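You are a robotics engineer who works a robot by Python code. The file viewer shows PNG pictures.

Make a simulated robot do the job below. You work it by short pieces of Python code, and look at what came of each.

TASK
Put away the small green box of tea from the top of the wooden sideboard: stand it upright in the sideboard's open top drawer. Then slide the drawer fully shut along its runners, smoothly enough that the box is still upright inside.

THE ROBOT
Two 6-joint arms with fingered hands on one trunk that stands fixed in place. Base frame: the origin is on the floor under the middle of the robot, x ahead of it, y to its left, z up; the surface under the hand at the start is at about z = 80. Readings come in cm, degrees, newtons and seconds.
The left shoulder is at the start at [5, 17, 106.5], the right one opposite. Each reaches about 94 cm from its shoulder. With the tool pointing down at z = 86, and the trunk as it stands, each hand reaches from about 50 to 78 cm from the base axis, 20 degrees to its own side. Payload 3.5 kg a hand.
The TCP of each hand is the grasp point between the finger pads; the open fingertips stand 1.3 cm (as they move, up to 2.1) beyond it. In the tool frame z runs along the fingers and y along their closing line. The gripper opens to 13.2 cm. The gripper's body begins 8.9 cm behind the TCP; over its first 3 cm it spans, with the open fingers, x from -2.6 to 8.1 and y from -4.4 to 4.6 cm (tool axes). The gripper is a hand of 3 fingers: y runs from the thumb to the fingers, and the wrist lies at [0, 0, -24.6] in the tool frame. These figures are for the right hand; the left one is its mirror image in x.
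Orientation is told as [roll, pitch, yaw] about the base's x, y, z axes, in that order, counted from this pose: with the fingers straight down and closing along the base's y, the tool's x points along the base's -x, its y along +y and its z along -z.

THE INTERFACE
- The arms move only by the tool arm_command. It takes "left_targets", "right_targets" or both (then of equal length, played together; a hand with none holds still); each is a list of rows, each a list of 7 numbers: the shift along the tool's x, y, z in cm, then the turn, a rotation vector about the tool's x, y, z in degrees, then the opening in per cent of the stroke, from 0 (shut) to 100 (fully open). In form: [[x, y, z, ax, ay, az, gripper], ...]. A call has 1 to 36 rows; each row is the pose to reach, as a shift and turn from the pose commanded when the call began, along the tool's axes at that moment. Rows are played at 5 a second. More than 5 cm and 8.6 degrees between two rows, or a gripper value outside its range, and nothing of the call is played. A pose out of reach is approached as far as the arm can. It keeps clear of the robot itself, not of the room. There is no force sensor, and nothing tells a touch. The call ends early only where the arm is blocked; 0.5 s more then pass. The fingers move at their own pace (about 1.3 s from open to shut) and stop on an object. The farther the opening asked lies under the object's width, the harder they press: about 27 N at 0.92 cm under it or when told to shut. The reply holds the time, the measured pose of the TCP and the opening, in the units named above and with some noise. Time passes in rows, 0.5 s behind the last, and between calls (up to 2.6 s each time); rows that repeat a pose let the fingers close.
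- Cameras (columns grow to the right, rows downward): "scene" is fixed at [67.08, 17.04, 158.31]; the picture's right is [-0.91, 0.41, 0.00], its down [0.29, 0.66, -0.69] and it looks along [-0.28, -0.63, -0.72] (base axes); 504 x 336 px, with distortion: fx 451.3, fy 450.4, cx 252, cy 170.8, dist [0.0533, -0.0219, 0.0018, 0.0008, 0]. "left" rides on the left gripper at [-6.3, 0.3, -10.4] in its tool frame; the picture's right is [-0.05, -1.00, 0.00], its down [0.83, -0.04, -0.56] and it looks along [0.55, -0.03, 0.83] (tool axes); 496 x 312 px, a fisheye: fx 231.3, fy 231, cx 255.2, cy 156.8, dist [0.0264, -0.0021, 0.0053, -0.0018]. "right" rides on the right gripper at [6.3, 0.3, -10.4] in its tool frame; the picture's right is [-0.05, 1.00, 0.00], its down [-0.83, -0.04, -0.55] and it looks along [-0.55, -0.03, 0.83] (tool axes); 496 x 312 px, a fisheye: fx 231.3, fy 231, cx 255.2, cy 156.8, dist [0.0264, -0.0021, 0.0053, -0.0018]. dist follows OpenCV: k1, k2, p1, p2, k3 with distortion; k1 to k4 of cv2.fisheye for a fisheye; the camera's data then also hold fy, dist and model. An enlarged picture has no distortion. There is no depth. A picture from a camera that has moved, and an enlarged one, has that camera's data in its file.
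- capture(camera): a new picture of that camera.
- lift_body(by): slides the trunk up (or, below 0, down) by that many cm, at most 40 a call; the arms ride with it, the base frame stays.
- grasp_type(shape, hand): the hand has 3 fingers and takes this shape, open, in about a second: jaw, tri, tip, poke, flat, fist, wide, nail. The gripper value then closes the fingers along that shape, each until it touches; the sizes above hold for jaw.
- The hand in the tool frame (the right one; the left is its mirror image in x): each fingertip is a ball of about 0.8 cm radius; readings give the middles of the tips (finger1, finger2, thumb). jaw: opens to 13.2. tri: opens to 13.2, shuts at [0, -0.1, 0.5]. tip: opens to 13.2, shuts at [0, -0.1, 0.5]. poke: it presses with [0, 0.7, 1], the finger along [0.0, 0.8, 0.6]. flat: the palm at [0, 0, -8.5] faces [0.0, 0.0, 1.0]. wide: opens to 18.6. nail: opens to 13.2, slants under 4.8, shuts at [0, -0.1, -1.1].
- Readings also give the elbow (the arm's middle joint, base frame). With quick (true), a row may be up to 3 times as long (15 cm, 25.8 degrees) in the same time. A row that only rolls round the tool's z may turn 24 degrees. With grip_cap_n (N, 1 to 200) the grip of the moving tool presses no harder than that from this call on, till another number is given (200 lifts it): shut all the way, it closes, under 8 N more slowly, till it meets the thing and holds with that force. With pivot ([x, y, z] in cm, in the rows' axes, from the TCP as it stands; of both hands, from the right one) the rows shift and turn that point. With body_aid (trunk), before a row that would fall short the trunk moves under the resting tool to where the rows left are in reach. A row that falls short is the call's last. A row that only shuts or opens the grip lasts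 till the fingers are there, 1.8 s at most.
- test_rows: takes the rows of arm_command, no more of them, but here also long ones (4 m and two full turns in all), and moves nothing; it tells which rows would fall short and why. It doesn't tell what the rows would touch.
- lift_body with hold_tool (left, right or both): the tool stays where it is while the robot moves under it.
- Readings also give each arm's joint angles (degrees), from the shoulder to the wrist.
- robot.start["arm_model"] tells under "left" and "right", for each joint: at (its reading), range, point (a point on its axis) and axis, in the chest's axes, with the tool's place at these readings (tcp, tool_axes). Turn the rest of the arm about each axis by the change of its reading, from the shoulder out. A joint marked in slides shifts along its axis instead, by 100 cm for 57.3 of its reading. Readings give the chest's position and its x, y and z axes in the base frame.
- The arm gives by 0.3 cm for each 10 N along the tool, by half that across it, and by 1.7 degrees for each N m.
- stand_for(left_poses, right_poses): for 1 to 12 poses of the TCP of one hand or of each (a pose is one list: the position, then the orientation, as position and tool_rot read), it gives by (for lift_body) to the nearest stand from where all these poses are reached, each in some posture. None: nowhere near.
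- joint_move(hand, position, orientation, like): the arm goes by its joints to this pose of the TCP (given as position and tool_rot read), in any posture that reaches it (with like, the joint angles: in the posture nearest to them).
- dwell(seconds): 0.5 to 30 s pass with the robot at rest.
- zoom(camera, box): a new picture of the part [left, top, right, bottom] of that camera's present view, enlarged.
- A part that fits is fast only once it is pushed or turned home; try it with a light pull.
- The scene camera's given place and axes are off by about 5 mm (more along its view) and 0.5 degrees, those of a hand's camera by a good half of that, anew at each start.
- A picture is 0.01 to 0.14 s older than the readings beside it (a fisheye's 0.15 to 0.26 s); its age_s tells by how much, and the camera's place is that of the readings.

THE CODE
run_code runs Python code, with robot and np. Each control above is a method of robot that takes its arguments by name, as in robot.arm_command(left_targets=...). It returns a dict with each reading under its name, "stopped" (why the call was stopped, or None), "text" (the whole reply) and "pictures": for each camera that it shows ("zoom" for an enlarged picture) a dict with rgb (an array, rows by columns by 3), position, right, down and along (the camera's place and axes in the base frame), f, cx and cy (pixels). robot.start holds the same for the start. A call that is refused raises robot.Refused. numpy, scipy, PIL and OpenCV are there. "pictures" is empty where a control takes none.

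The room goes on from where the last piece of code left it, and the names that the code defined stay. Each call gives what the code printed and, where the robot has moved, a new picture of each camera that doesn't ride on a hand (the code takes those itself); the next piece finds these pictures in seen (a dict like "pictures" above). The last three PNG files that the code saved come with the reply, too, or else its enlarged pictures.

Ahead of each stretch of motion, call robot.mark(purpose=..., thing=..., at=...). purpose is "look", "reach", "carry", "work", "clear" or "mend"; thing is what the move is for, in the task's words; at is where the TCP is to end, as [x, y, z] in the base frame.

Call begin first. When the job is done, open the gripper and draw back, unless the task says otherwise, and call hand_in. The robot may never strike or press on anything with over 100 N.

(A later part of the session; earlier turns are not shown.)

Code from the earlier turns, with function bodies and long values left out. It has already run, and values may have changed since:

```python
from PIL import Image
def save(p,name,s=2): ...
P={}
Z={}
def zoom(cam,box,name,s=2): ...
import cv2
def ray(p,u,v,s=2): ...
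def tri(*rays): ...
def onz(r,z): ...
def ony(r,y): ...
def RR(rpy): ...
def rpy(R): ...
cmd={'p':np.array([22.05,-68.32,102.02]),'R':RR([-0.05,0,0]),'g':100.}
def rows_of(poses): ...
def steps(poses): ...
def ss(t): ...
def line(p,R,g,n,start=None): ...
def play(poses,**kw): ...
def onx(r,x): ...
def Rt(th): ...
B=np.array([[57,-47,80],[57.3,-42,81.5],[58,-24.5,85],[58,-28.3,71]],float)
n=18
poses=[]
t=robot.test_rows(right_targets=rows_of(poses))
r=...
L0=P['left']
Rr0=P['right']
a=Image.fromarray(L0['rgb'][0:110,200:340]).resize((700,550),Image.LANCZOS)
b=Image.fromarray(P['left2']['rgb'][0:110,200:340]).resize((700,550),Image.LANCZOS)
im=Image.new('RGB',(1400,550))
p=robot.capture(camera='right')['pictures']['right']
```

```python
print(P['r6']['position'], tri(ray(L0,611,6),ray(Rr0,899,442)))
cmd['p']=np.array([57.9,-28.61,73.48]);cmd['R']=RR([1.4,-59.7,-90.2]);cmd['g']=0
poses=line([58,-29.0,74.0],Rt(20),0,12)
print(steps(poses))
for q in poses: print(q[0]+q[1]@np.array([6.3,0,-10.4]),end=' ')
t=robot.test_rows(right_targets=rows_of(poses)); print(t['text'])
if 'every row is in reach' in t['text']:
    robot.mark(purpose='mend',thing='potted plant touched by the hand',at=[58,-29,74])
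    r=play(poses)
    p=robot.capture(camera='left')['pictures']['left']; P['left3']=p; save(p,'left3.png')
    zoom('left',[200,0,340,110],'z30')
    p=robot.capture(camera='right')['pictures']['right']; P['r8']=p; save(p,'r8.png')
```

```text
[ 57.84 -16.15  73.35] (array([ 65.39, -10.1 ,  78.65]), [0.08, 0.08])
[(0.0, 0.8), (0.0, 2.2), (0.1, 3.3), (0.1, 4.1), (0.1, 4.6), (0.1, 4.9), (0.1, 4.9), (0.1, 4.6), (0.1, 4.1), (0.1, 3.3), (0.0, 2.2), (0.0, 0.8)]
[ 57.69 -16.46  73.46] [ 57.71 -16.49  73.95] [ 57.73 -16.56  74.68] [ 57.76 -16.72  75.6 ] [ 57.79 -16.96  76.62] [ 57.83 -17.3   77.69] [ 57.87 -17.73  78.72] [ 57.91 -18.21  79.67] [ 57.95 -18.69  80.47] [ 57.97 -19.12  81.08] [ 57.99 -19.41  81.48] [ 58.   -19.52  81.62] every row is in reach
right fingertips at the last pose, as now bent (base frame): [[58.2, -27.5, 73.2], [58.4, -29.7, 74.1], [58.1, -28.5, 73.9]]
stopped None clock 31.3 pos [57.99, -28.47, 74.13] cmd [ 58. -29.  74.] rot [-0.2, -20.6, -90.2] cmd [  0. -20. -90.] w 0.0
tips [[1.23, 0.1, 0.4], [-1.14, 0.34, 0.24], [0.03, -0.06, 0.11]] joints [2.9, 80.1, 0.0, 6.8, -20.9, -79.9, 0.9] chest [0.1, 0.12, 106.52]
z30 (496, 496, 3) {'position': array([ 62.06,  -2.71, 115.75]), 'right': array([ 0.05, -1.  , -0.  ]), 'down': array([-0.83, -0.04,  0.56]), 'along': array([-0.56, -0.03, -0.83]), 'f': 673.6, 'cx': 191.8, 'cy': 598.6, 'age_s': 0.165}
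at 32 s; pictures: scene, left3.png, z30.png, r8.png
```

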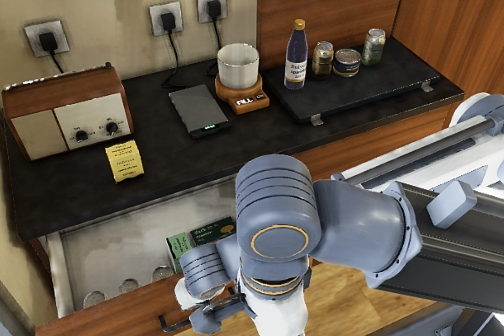

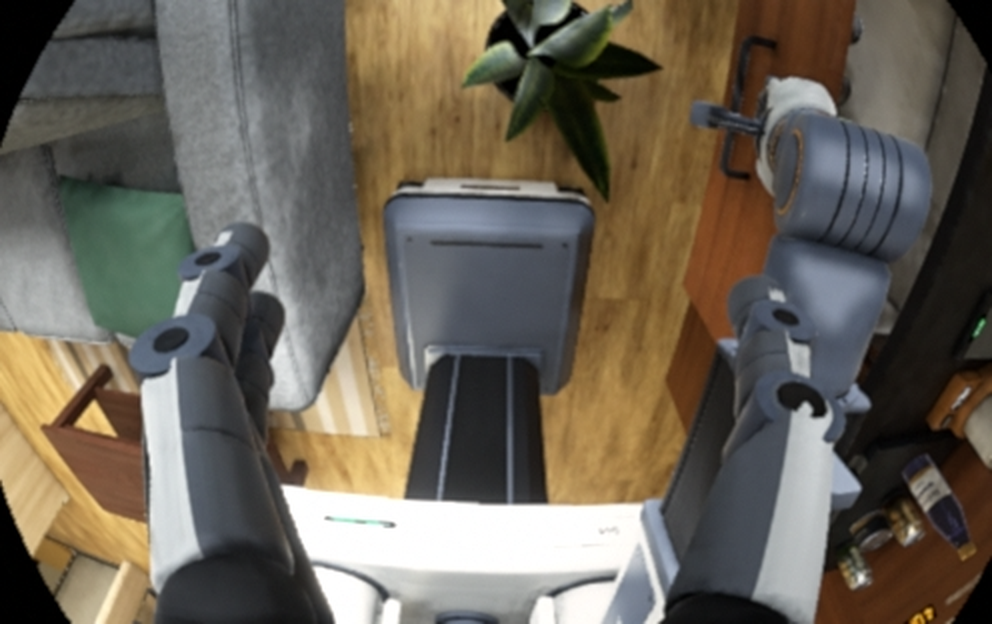

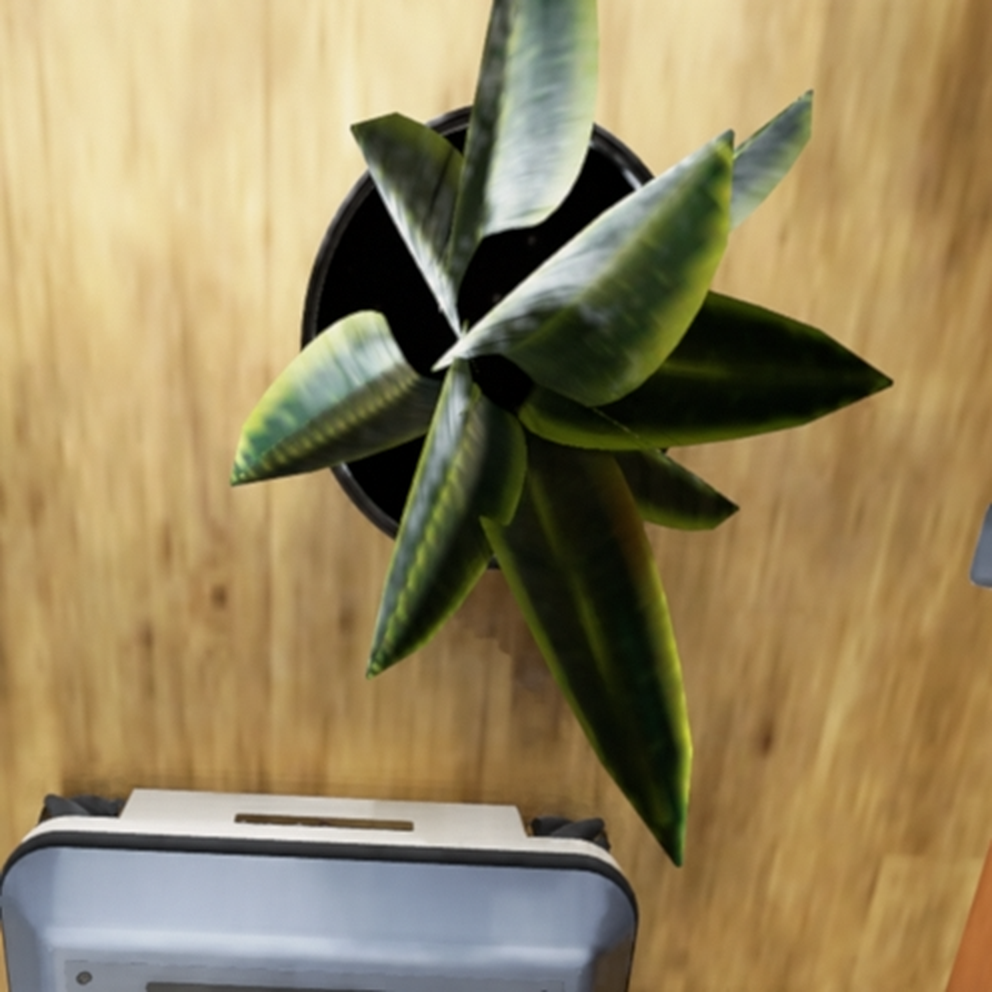

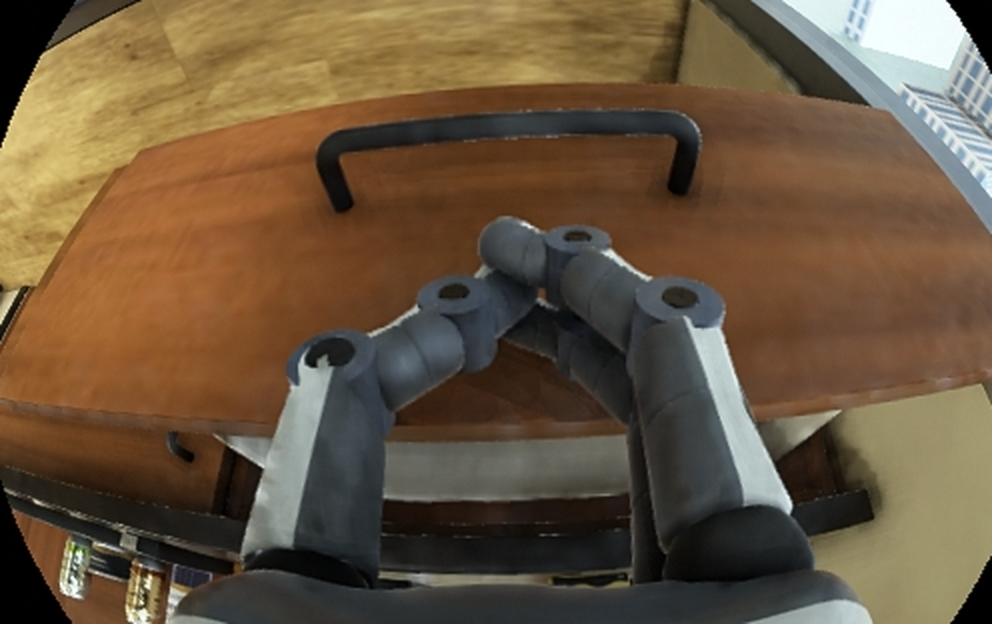

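```python
zoom('right',[65,200,145,280],'z31')
print(P['r8']['position'])
print('handle L',tri(ray(P['r8'],343,206),ray(P['r7'],304,107)),'R',tri(ray(P['r8'],679,189),ray(P['r7'],702,83)))
print('door mount',tri(ray(P['r8'],190,457),ray(Z['z24'],428,530)))
for z in (76.3,76.7):
    print([onz(ray(P['r8'],*uv),z) for uv in [(500,424),(500,440),(200,420),(800,405)]])
print('front corner',tri(ray(P['r8'],136,153),ray(Z['z4'],383,349)))
a=P['left']['rgb'][0:110,220:340].astype(float);b=P['left3']['rgb'][0:110,220:340].astype(float)
print(cv2.phaseCorrelate(a.mean(2),b.mean(2)),np.abs(a-b).mean())
```

```text
z31 (496, 496, 3) {'position': array([ 58.47, -18.95,  81.61]), 'right': array([ 1.  , -0.05,  0.02]), 'down': array([-0.04, -0.58,  0.81]), 'along': array([-0.03, -0.81, -0.58]), 'f': 740.7, 'cx': 880.0, 'cy': -113.0, 'age_s': 0.198}
[ 58.47 -18.95  81.61]
handle L (array([ 50.53, -31.58,  66.27]), [0.01, 0.01]) R (array([ 65.37, -31.7 ,  66.16]), [0.09, 0.09])
door mount (array([ 23.77, -57.14,  70.55]), [0.01, 0.01])
[array([ 57.52, -32.13,  76.3 ]), array([ 57.41, -33.57,  76.3 ]), array([ 46.41, -32.24,  76.3 ]), array([ 67.84, -32.56,  76.3 ])]
[array([ 57.59, -31.14,  76.7 ]), array([ 57.49, -32.47,  76.7 ]), array([ 47.32, -31.24,  76.7 ]), array([ 67.13, -31.53,  76.7 ])]
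front corner (array([ 28.32, -32.55,  54.55]), [0.1, 0.1])
((-0.13588763292460726, 0.09385071189330318), 1.0087108907413498) 4.163813131313131
at 34 s; pictures: z31.png
```

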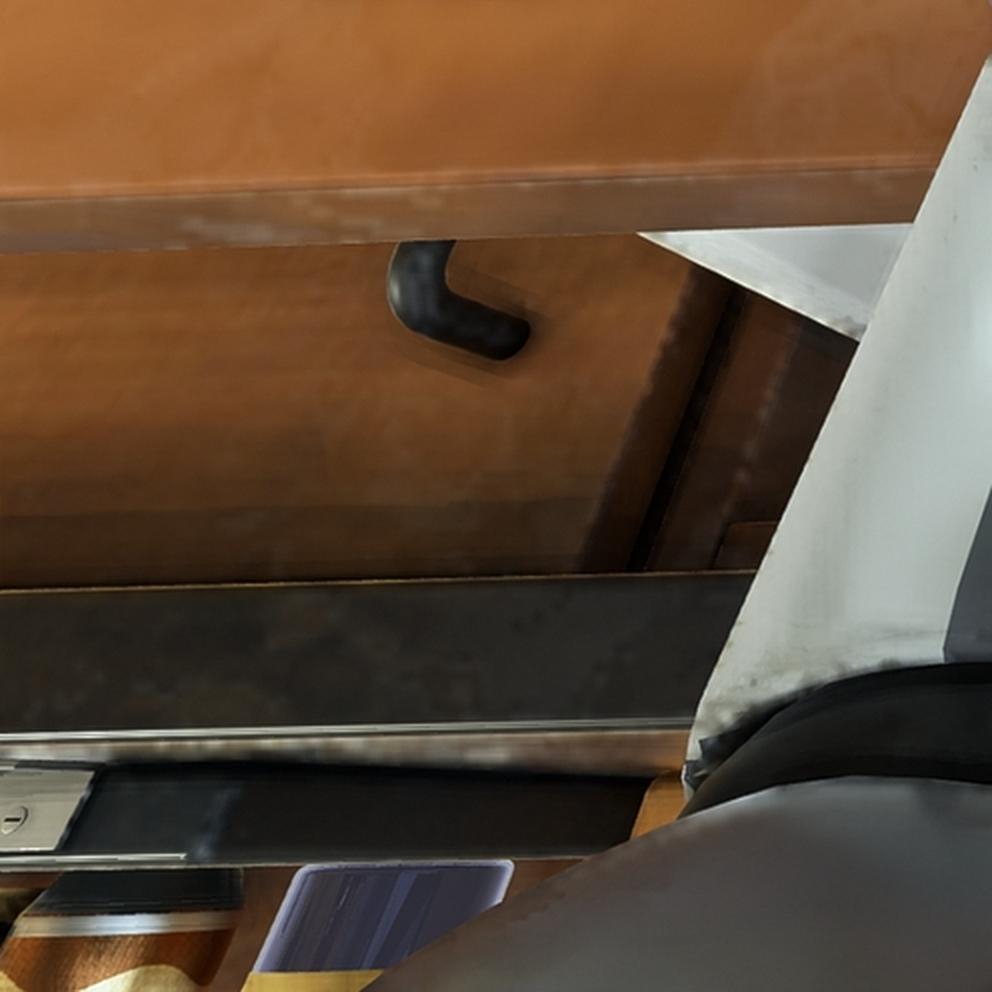

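```python
f=np.array([-1.14,0.34,0.24])
tip0=cmd['p']+cmd['R']@f; print(tip0)
n=23;poses=[]
for i in range(1,n+1):
    u=ss(i/n)
    y=tip0[1]+(-54.6-tip0[1])*u
    z=tip0[2]+(72.2-tip0[2])*ss((tip0[1]-y)/4.0)
    th=20+38*ss((-34-y)/19)
    R=Rt(th);p=np.array([tip0[0],y,z])-R@f
    poses.append((p,R,0))
    print(p,round(th),'cam',p+R@np.array([6.3,0,-10.4]),'wrist',p-24.6*R[:,2])
print(steps(poses))
t=robot.test_rows(right_targets=rows_of(poses)); print(t['text'])
if 'every row is in reach' in t['text']:
    robot.mark(purpose='work',thing="sideboard's top drawer",at=[58,-55.8,71.3])
    r=play(poses)
    p=robot.capture(camera='right')['pictures']['right']; P['r9']=p; save(p,'r9.png')
    zoom('scene',[0,130,300,336],'z32')
    zoom('left',[345,20,485,220],'z33')
```

```text
[ 58.34 -30.15  74.16]
[ 58.   -29.13  73.99] 20 cam [ 58.   -19.66  81.61] wrist [ 58.   -20.72  97.11]
[ 58.   -29.52  73.91] 20 cam [ 58.   -20.05  81.53] wrist [ 58.   -21.11  97.02]
[ 58.   -30.14  73.61] 20 cam [ 58.   -20.66  81.23] wrist [ 58.   -21.73  96.73]
[ 58.   -30.96  73.05] 20 cam [ 58.   -21.48  80.66] wrist [ 58.   -22.55  96.16]
[ 58.   -31.96  72.36] 20 cam [ 58.   -22.49  79.98] wrist [ 58.   -23.55  95.48]
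[ 58.   -33.12  72.04] 20 cam [ 58.   -23.64  79.65] wrist [ 58.   -24.7   95.15]
[ 58.   -34.42  72.02] 21 cam [ 58.   -24.84  79.52] wrist [ 58.   -25.71  95.03]
[ 58.   -35.82  71.99] 22 cam [ 58.   -26.02  79.18] wrist [ 58.   -26.41  94.71]
[ 58.   -37.32  71.93] 25 cam [ 58.   -27.18  78.64] wrist [ 58.   -26.81  94.17]
[ 58.   -38.89  71.86] 29 cam [ 58.   -28.34  77.9 ] wrist [ 58.   -26.97  93.38]
[ 58.   -40.5   71.77] 33 cam [ 58.   -29.52  77.  ] wrist [ 58.   -26.98  92.33]
[ 58.   -42.13  71.69] 38 cam [ 58.   -30.76  76.  ] wrist [ 58.   -26.98  91.07]
[ 58.   -43.75  71.6 ] 43 cam [ 58.   -32.07  74.96] wrist [ 58.   -27.06  89.67]
[ 58.   -45.35  71.53] 47 cam [ 58.   -33.44  73.98] wrist [ 58.   -27.31  88.26]
[ 58.   -46.88  71.47] 51 cam [ 58.   -34.83  73.12] wrist [ 58.   -27.77  86.95]
[ 58.   -48.32  71.42] 54 cam [ 58.   -36.2   72.43] wrist [ 58.   -28.41  85.87]
[ 58.   -49.64  71.39] 56 cam [ 58.   -37.5   71.94] wrist [ 58.   -29.21  85.08]
[ 58.   -50.82  71.37] 57 cam [ 58.   -38.66  71.66] wrist [ 58.   -30.09  84.61]
[ 58.   -51.83  71.36] 58 cam [ 58.   -39.67  71.54] wrist [ 58.   -30.98  84.41]
[ 58.   -52.65  71.36] 58 cam [ 58.   -40.49  71.53] wrist [ 58.   -31.79  84.4 ]
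[ 58.   -53.27  71.36] 58 cam [ 58.   -41.11  71.53] wrist [ 58.   -32.41  84.4 ]
[ 58.   -53.66  71.36] 58 cam [ 58.   -41.5   71.53] wrist [ 58.  -32.8  84.4]
[ 58.   -53.79  71.36] 58 cam [ 58.   -41.63  71.53] wrist [ 58.   -32.93  84.4 ]
[(0.1, 0.0), (0.4, 0.0), (0.7, 0.0), (1.0, 0.0), (1.2, 0.0), (1.2, 0.0), (1.3, 0.7), (1.4, 1.8), (1.5, 2.8), (1.6, 3.7), (1.6, 4.3), (1.6, 4.7), (1.6, 4.7), (1.6, 4.4), (1.5, 3.8), (1.4, 3.0), (1.3, 2.1), (1.2, 1.3), (1.0, 0.5), (0.8, 0.0), (0.6, 0.0), (0.4, 0.0), (0.1, 0.0)]
every row is in reach
right fingertips at the last pose, as now bent (base frame): [[58.0, -53.0, 70.4], [58.2, -54.2, 72.5], [57.9, -53.4, 71.5]]
stopped None clock 41.4 pos [57.99, -53.12, 71.63] cmd [ 58.   -53.79  71.36] rot [0.0, -58.2, -90.4] cmd [ -0. -58. -90.] w 0.0
tips [[1.23, 0.1, 0.4], [-1.2, 0.12, 0.21], [-0.04, 0.15, 0.1]] joints [15.8, 68.4, 0.0, 9.9, -63.7, -66.3, 11.6] chest [0.11, 0.14, 106.52]
z32 (332, 504, 3) {'position': array([ 67.08,  17.04, 158.31]), 'right': array([-0.91,  0.41,  0.  ]), 'down': array([ 0.29,  0.66, -0.69]), 'along': array([-0.28, -0.63, -0.72]), 'f': 730.6, 'cx': 414.4, 'cy': 66.1, 'age_s': 0.065}
z33 (496, 496, 3) {'position': array([ 62.01,  -2.79, 115.69]), 'right': array([ 0.05, -1.  , -0.  ]), 'down': array([-0.83, -0.04,  0.56]), 'along': array([-0.56, -0.03, -0.83]), 'f': 338.5, 'cx': -119.8, 'cy': 355.1, 'age_s': 0.177}
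at 42 s; pictures: scene, r9.png, z32.png, z33.png
```

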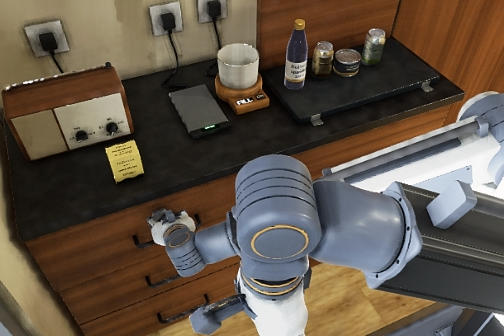

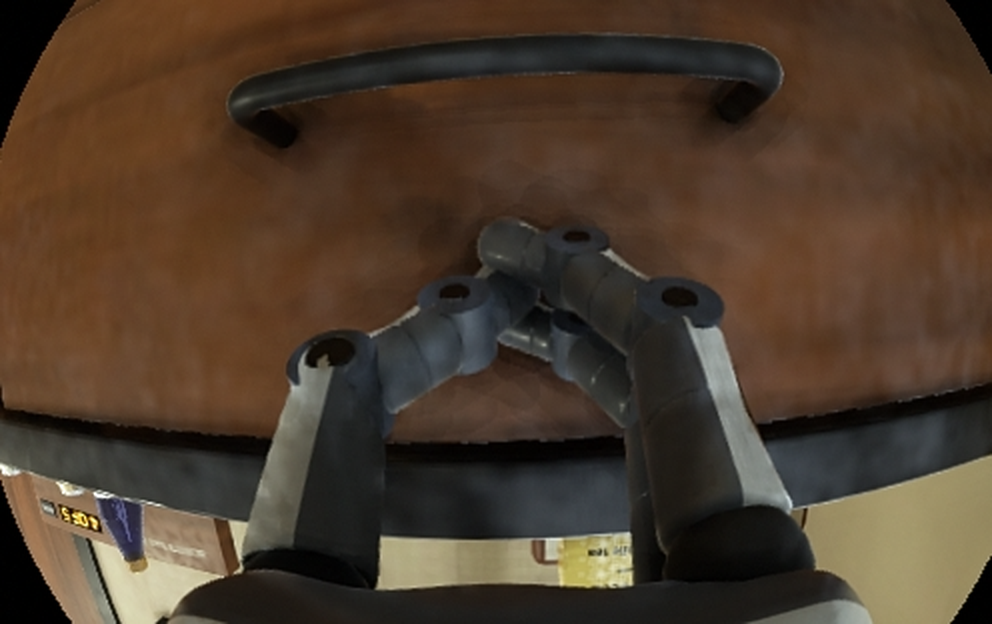

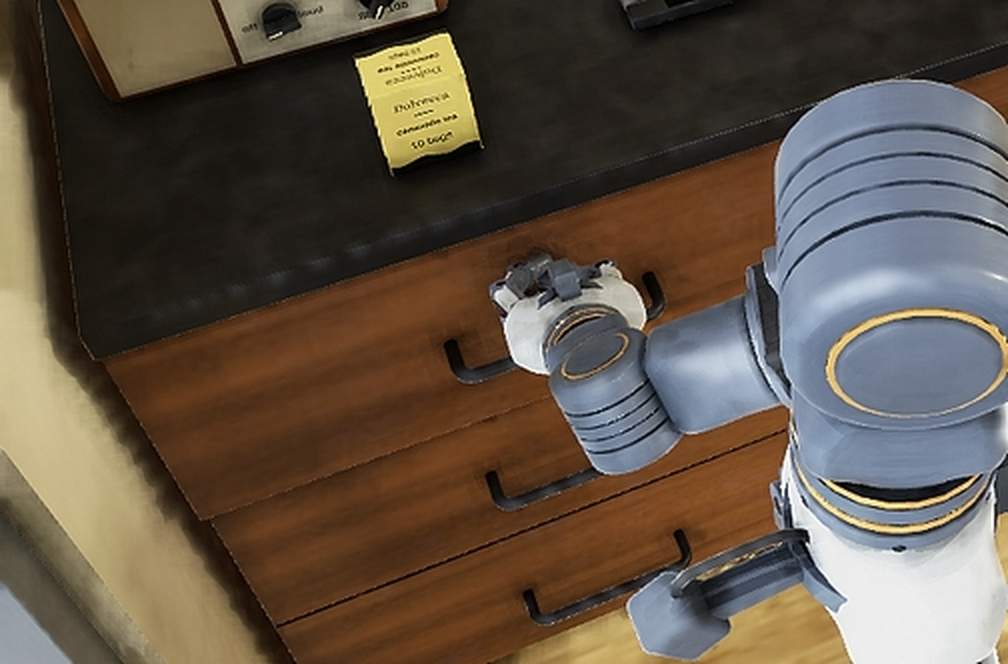

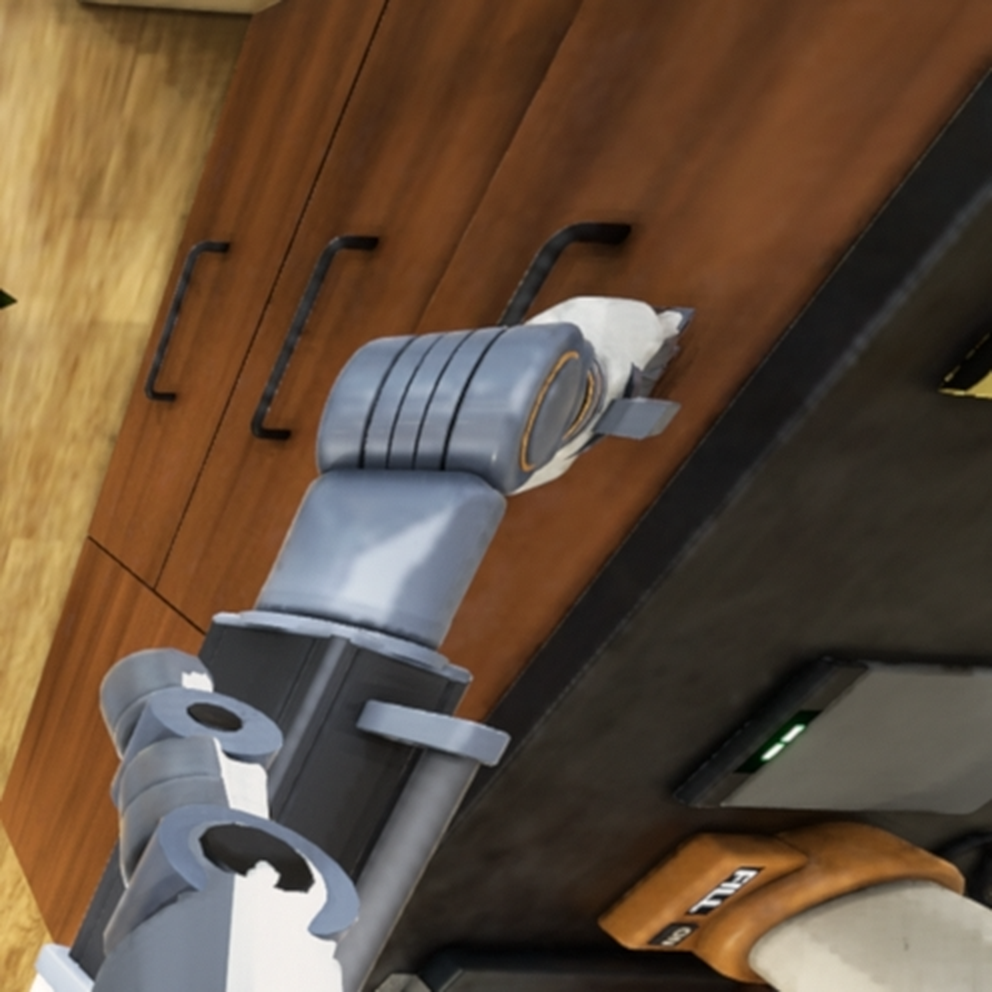

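```python
zoom('scene',[30,255,114,336],'z34',2)
zoom('right',[0,0,110,110],'z35')
zoom('scene',[18,228,102,300],'z36',2)
```

```text
z34 (332, 504, 3) {'position': array([ 67.08,  17.04, 158.31]), 'right': array([-0.91,  0.41,  0.  ]), 'down': array([ 0.29,  0.66, -0.69]), 'along': array([-0.28, -0.63, -0.72]), 'f': 1864.0, 'cx': 986.8, 'cy': -343.4, 'age_s': 0.051}
z35 (496, 496, 3) {'position': array([ 58.44, -40.8 ,  71.81]), 'right': array([ 1.  , -0.04,  0.04]), 'down': array([-0.04,  0.04,  1.  ]), 'along': array([-0.04, -1.  ,  0.03]), 'f': 259.7, 'cx': 556.7, 'cy': 556.7, 'age_s': 0.17}
z36 (332, 504, 3) {'position': array([ 67.08,  17.04, 158.31]), 'right': array([-0.91,  0.41,  0.  ]), 'down': array([ 0.29,  0.66, -0.69]), 'along': array([-0.28, -0.63, -0.72]), 'f': 2088.7, 'cx': 1130.8, 'cy': -261.0, 'age_s': 0.062}
at 45 s; pictures: z34.png, z35.png, z36.png
```

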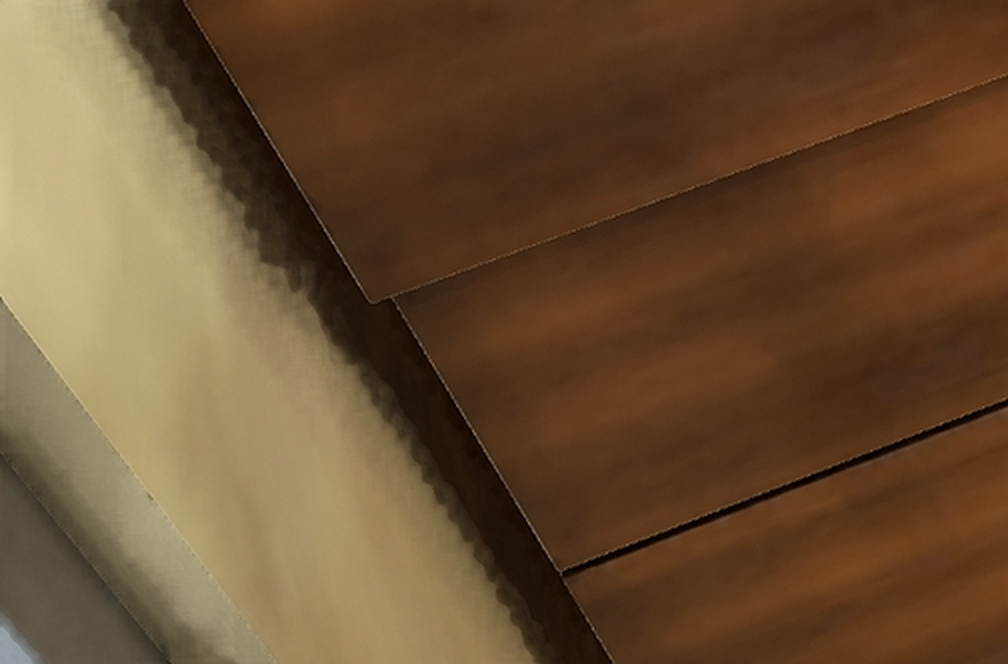

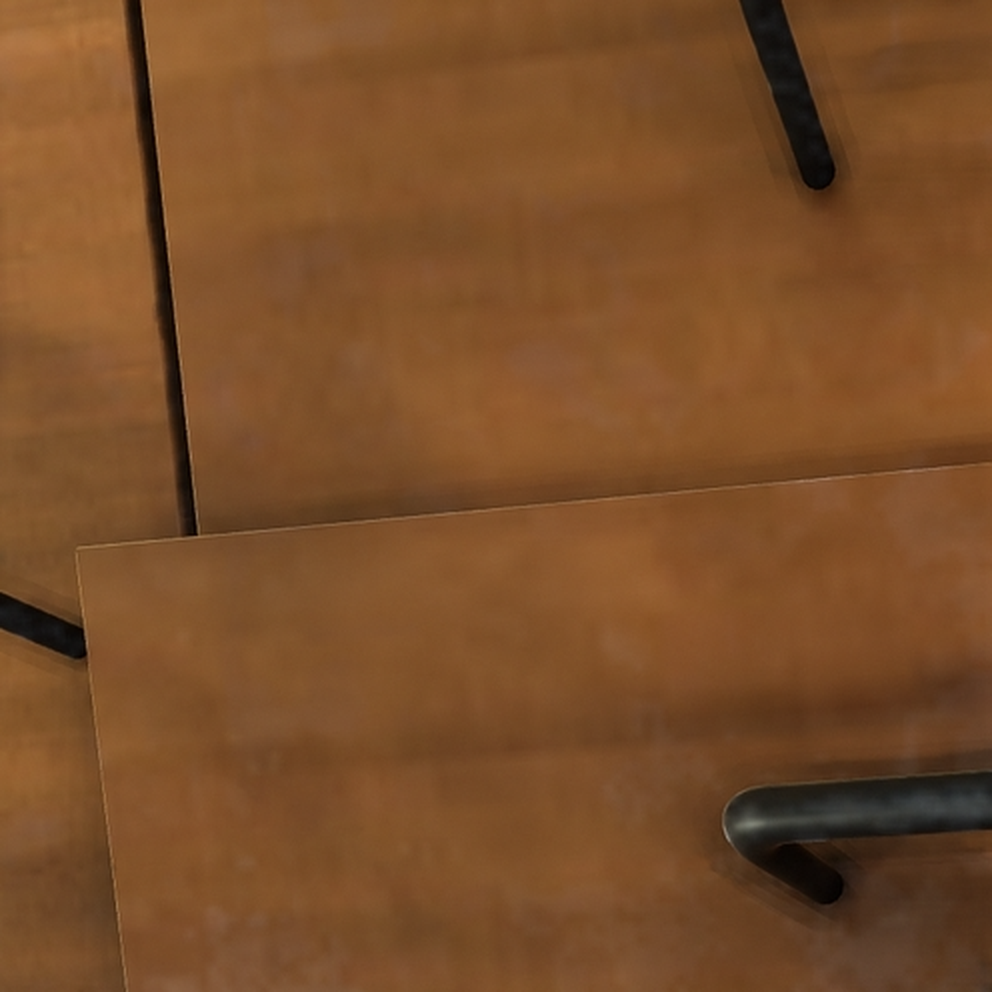

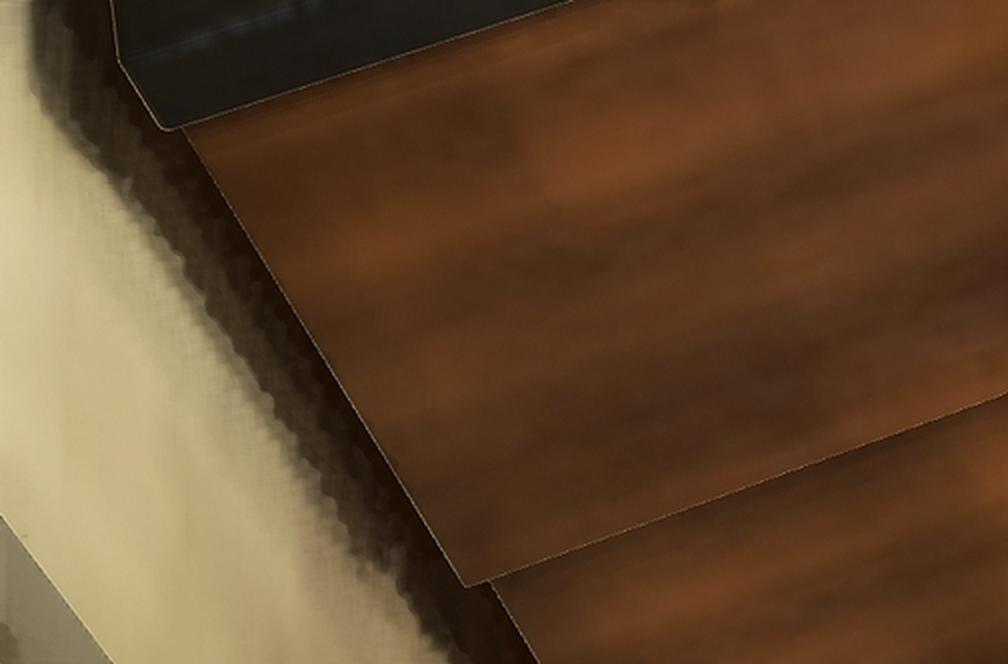

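```python
for x in (88.3,88.6):
    print('scene',onx(ray(Z['z34'],373,304),x),onx(ray(Z['z34'],393,297),x),onx(ray(Z['z34'],562,572),x))
for x in (28.0,28.3):
    print('hand',onx(ray(Z['z35'],76,548),x),onx(ray(Z['z35'],199,535),x),onx(ray(Z['z35'],143,3),x))
```

```text
scene [ 88.3  -55.2   55.39] [ 88.3  -57.26  52.45] [ 88.3  -57.51  32.79]
scene [ 88.6  -56.22  53.94] [ 88.6  -58.31  50.95] [ 88.6  -58.57  31.01]
hand [ 28.   -55.52  54.36] [ 28.   -57.69  51.74] [ 28.   -57.64  35.24]
hand [ 28.3  -55.37  54.54] [ 28.3  -57.52  51.94] [ 28.3  -57.47  35.6 ]
at 45 s; pictures: none, as the robot has not moved
```

```python
robot.mark(purpose='work',thing="sideboard's top drawer",at=[58,-55.5,71.6])
r=play(line(cmd['p']+np.array([0,-2.45,0]),cmd['R'],0,7))
zoom('scene',[30,255,114,336],'z37',2)
zoom('right',[0,0,110,110],'z38')
```

```text
stopped None clock 46.9 pos [57.91, -55.19, 71.62] cmd [ 58.   -56.24  71.36] rot [-0.3, -58.2, -90.4] cmd [ -0. -58. -90.] w 0.0
tips [[1.23, 0.1, 0.4], [-1.2, 0.12, 0.21], [-0.04, 0.15, 0.1]] joints [18.1, 68.7, 0.0, 10.2, -64.0, -64.4, 10.3] chest [0.03, -0.02, 106.41]
z37 (332, 504, 3) {'position': array([ 67.08,  17.04, 158.31]), 'right': array([-0.91,  0.41,  0.  ]), 'down': array([ 0.29,  0.66, -0.69]), 'along': array([-0.28, -0.63, -0.72]), 'f': 1864.0, 'cx': 986.8, 'cy': -343.4, 'age_s': 0.051}
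z38 (496, 496, 3) {'position': array([ 58.33, -43.06,  71.66]), 'right': array([ 1.  , -0.03,  0.04]), 'down': array([-0.04,  0.03,  1.  ]), 'along': array([-0.03, -1.  ,  0.03]), 'f': 259.7, 'cx': 556.7, 'cy': 556.7, 'age_s': 0.183}
at 47 s; pictures: scene, z37.png, z38.png
```

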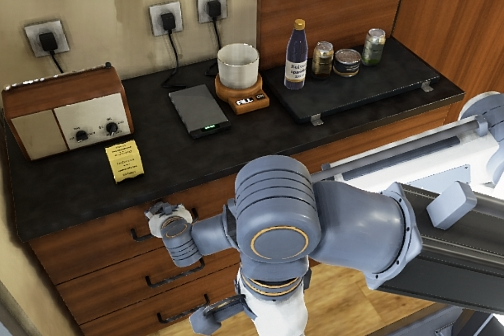

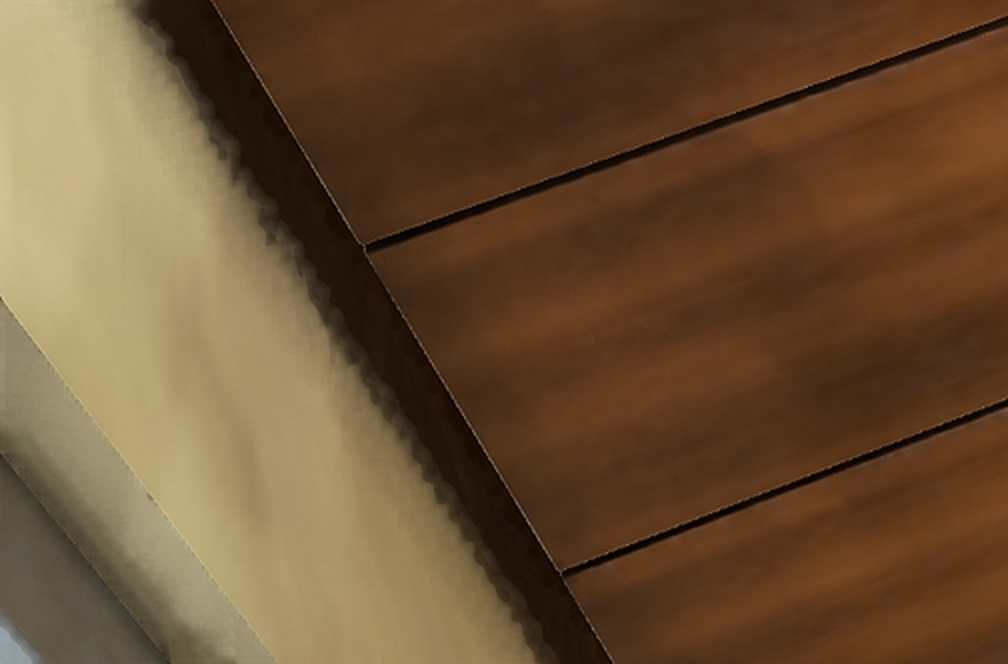

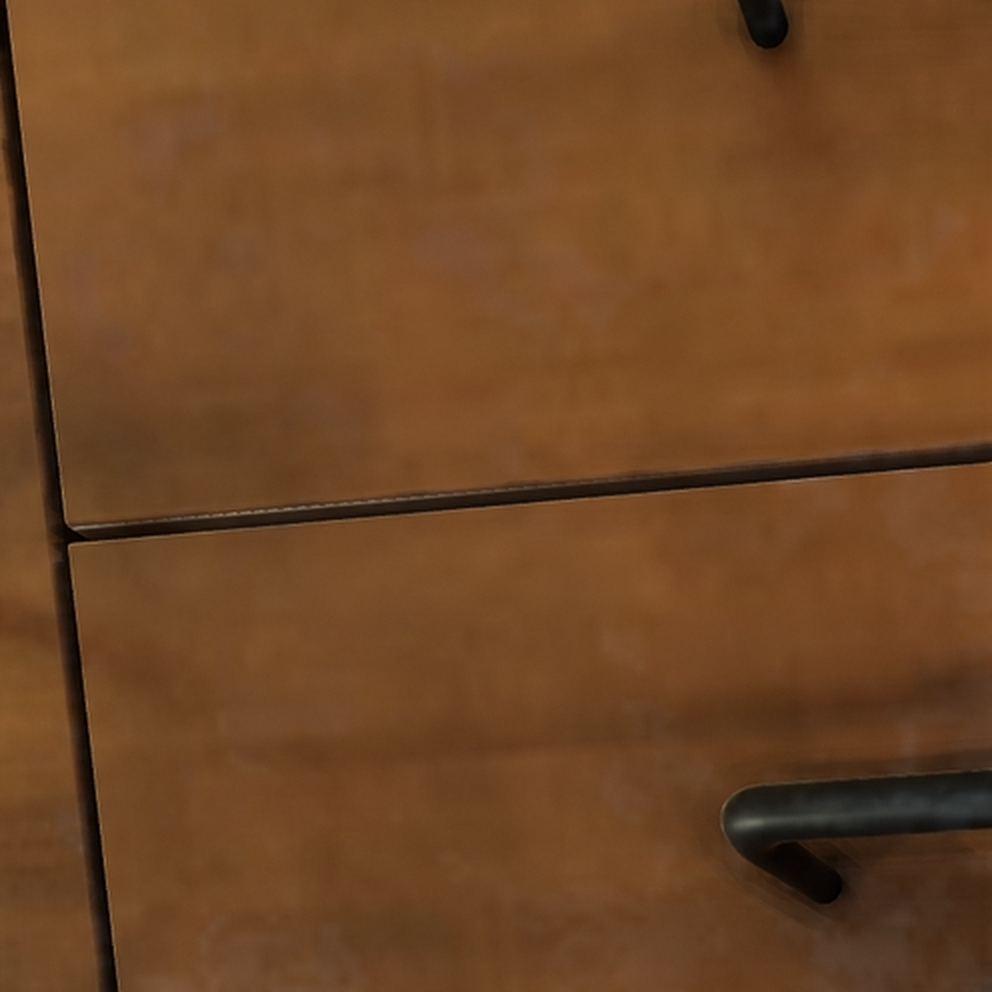

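```python
end=cmd['p']+np.array([0,10.5,4.5])
poses=line(end,cmd['R'],0,9)
poses=[(p,R,100*ss((i+1-2)/7)) for i,(p,R,g) in enumerate(poses)]
robot.mark(purpose='clear',thing="sideboard's top drawer",at=[float(v) for v in end])
r=play(poses)
zoom('scene',[30,255,114,336],'z39',2)
p=robot.capture(camera='left')['pictures']['left']; P['left4']=p; save(p,'left4.png')
p=robot.capture(camera='right')['pictures']['right']; P['r10']=p; save(p,'r10.png')
a=P['left']['rgb'][0:80,220:340].astype(float);b=P['left4']['rgb'][0:80,220:340].astype(float)
print('plant shift px',cv2.phaseCorrelate(a.mean(2),b.mean(2)))
```

```text
stopped None clock 49.7 pos [57.99, -45.09, 76.0] cmd [ 58.   -45.74  75.86] rot [-0.1, -58.4, -90.6] cmd [  0. -58. -90.] w 9.52
tips [[1.16, 5.63, 0.65], [-1.23, 5.67, 0.55], [0.03, -5.8, 0.53]] joints [7.5, 71.9, 0.0, 8.2, -61.2, -74.9, 12.3] chest [0.13, 0.03, 106.44]
z39 (332, 504, 3) {'position': array([ 67.08,  17.04, 158.31]), 'right': array([-0.91,  0.41,  0.  ]), 'down': array([ 0.29,  0.66, -0.69]), 'along': array([-0.28, -0.63, -0.72]), 'f': 1864.0, 'cx': 986.8, 'cy': -343.4, 'age_s': 0.074}
plant shift px ((0.005410511950728392, 0.2624152266858104), 1.0145196510974162)
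at 50 s; pictures: scene, z39.png, left4.png, r10.png
```

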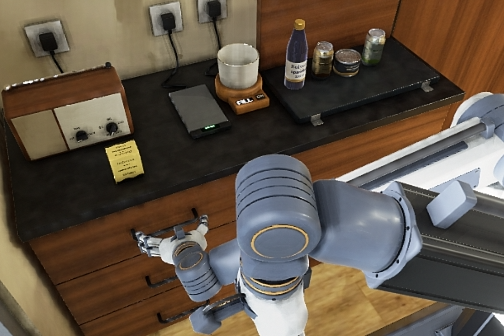

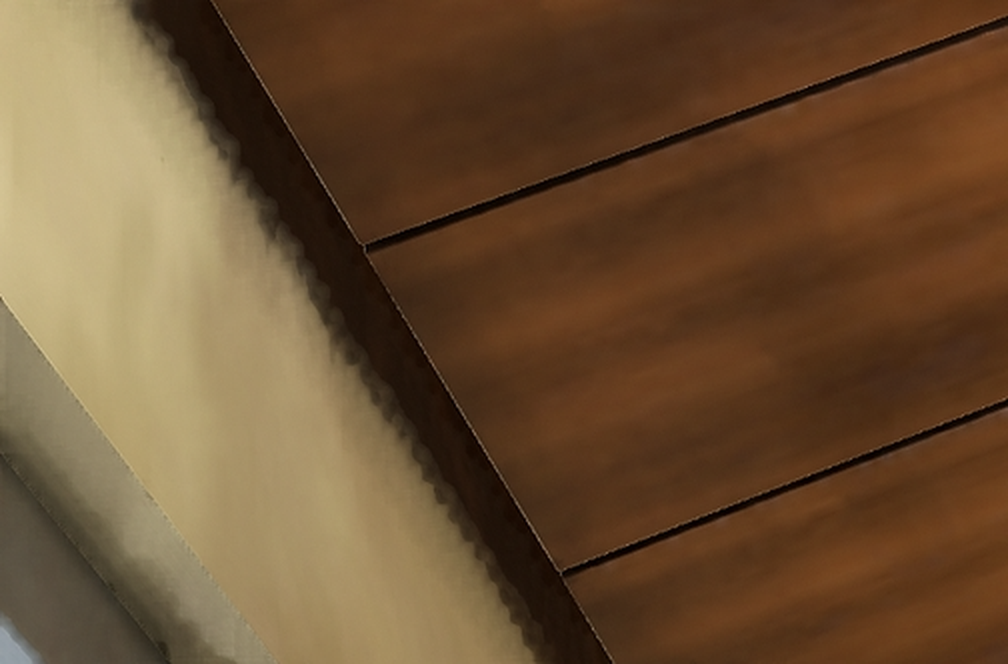

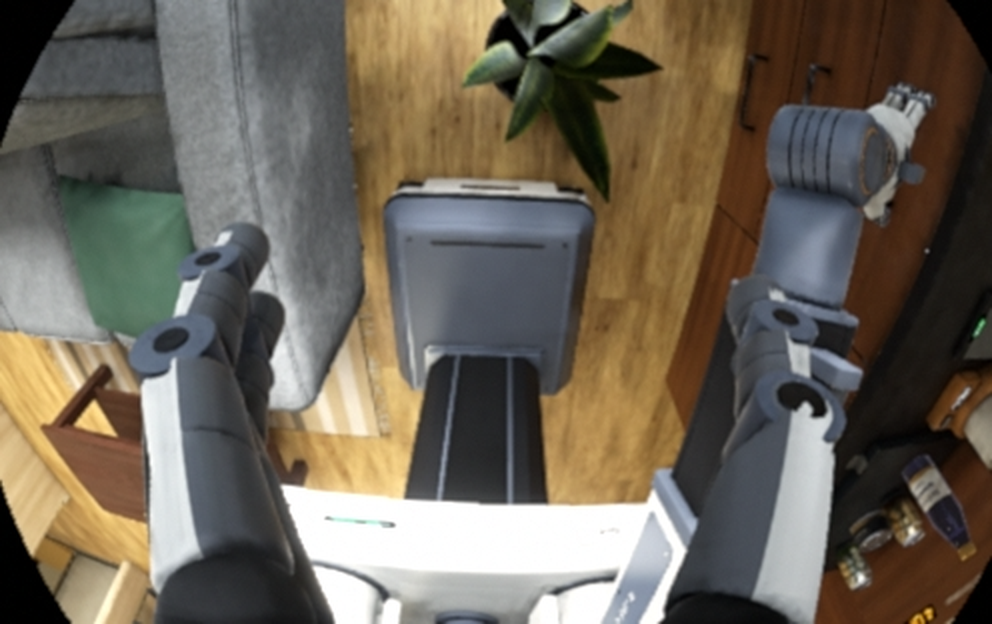

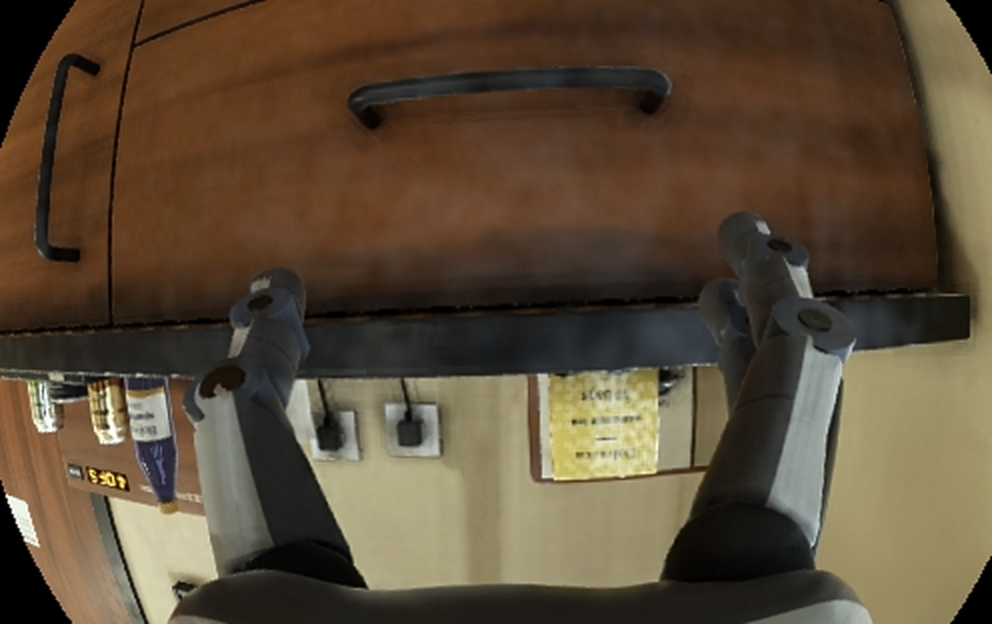

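Request:
hand_in()

```text
Handed in.
```

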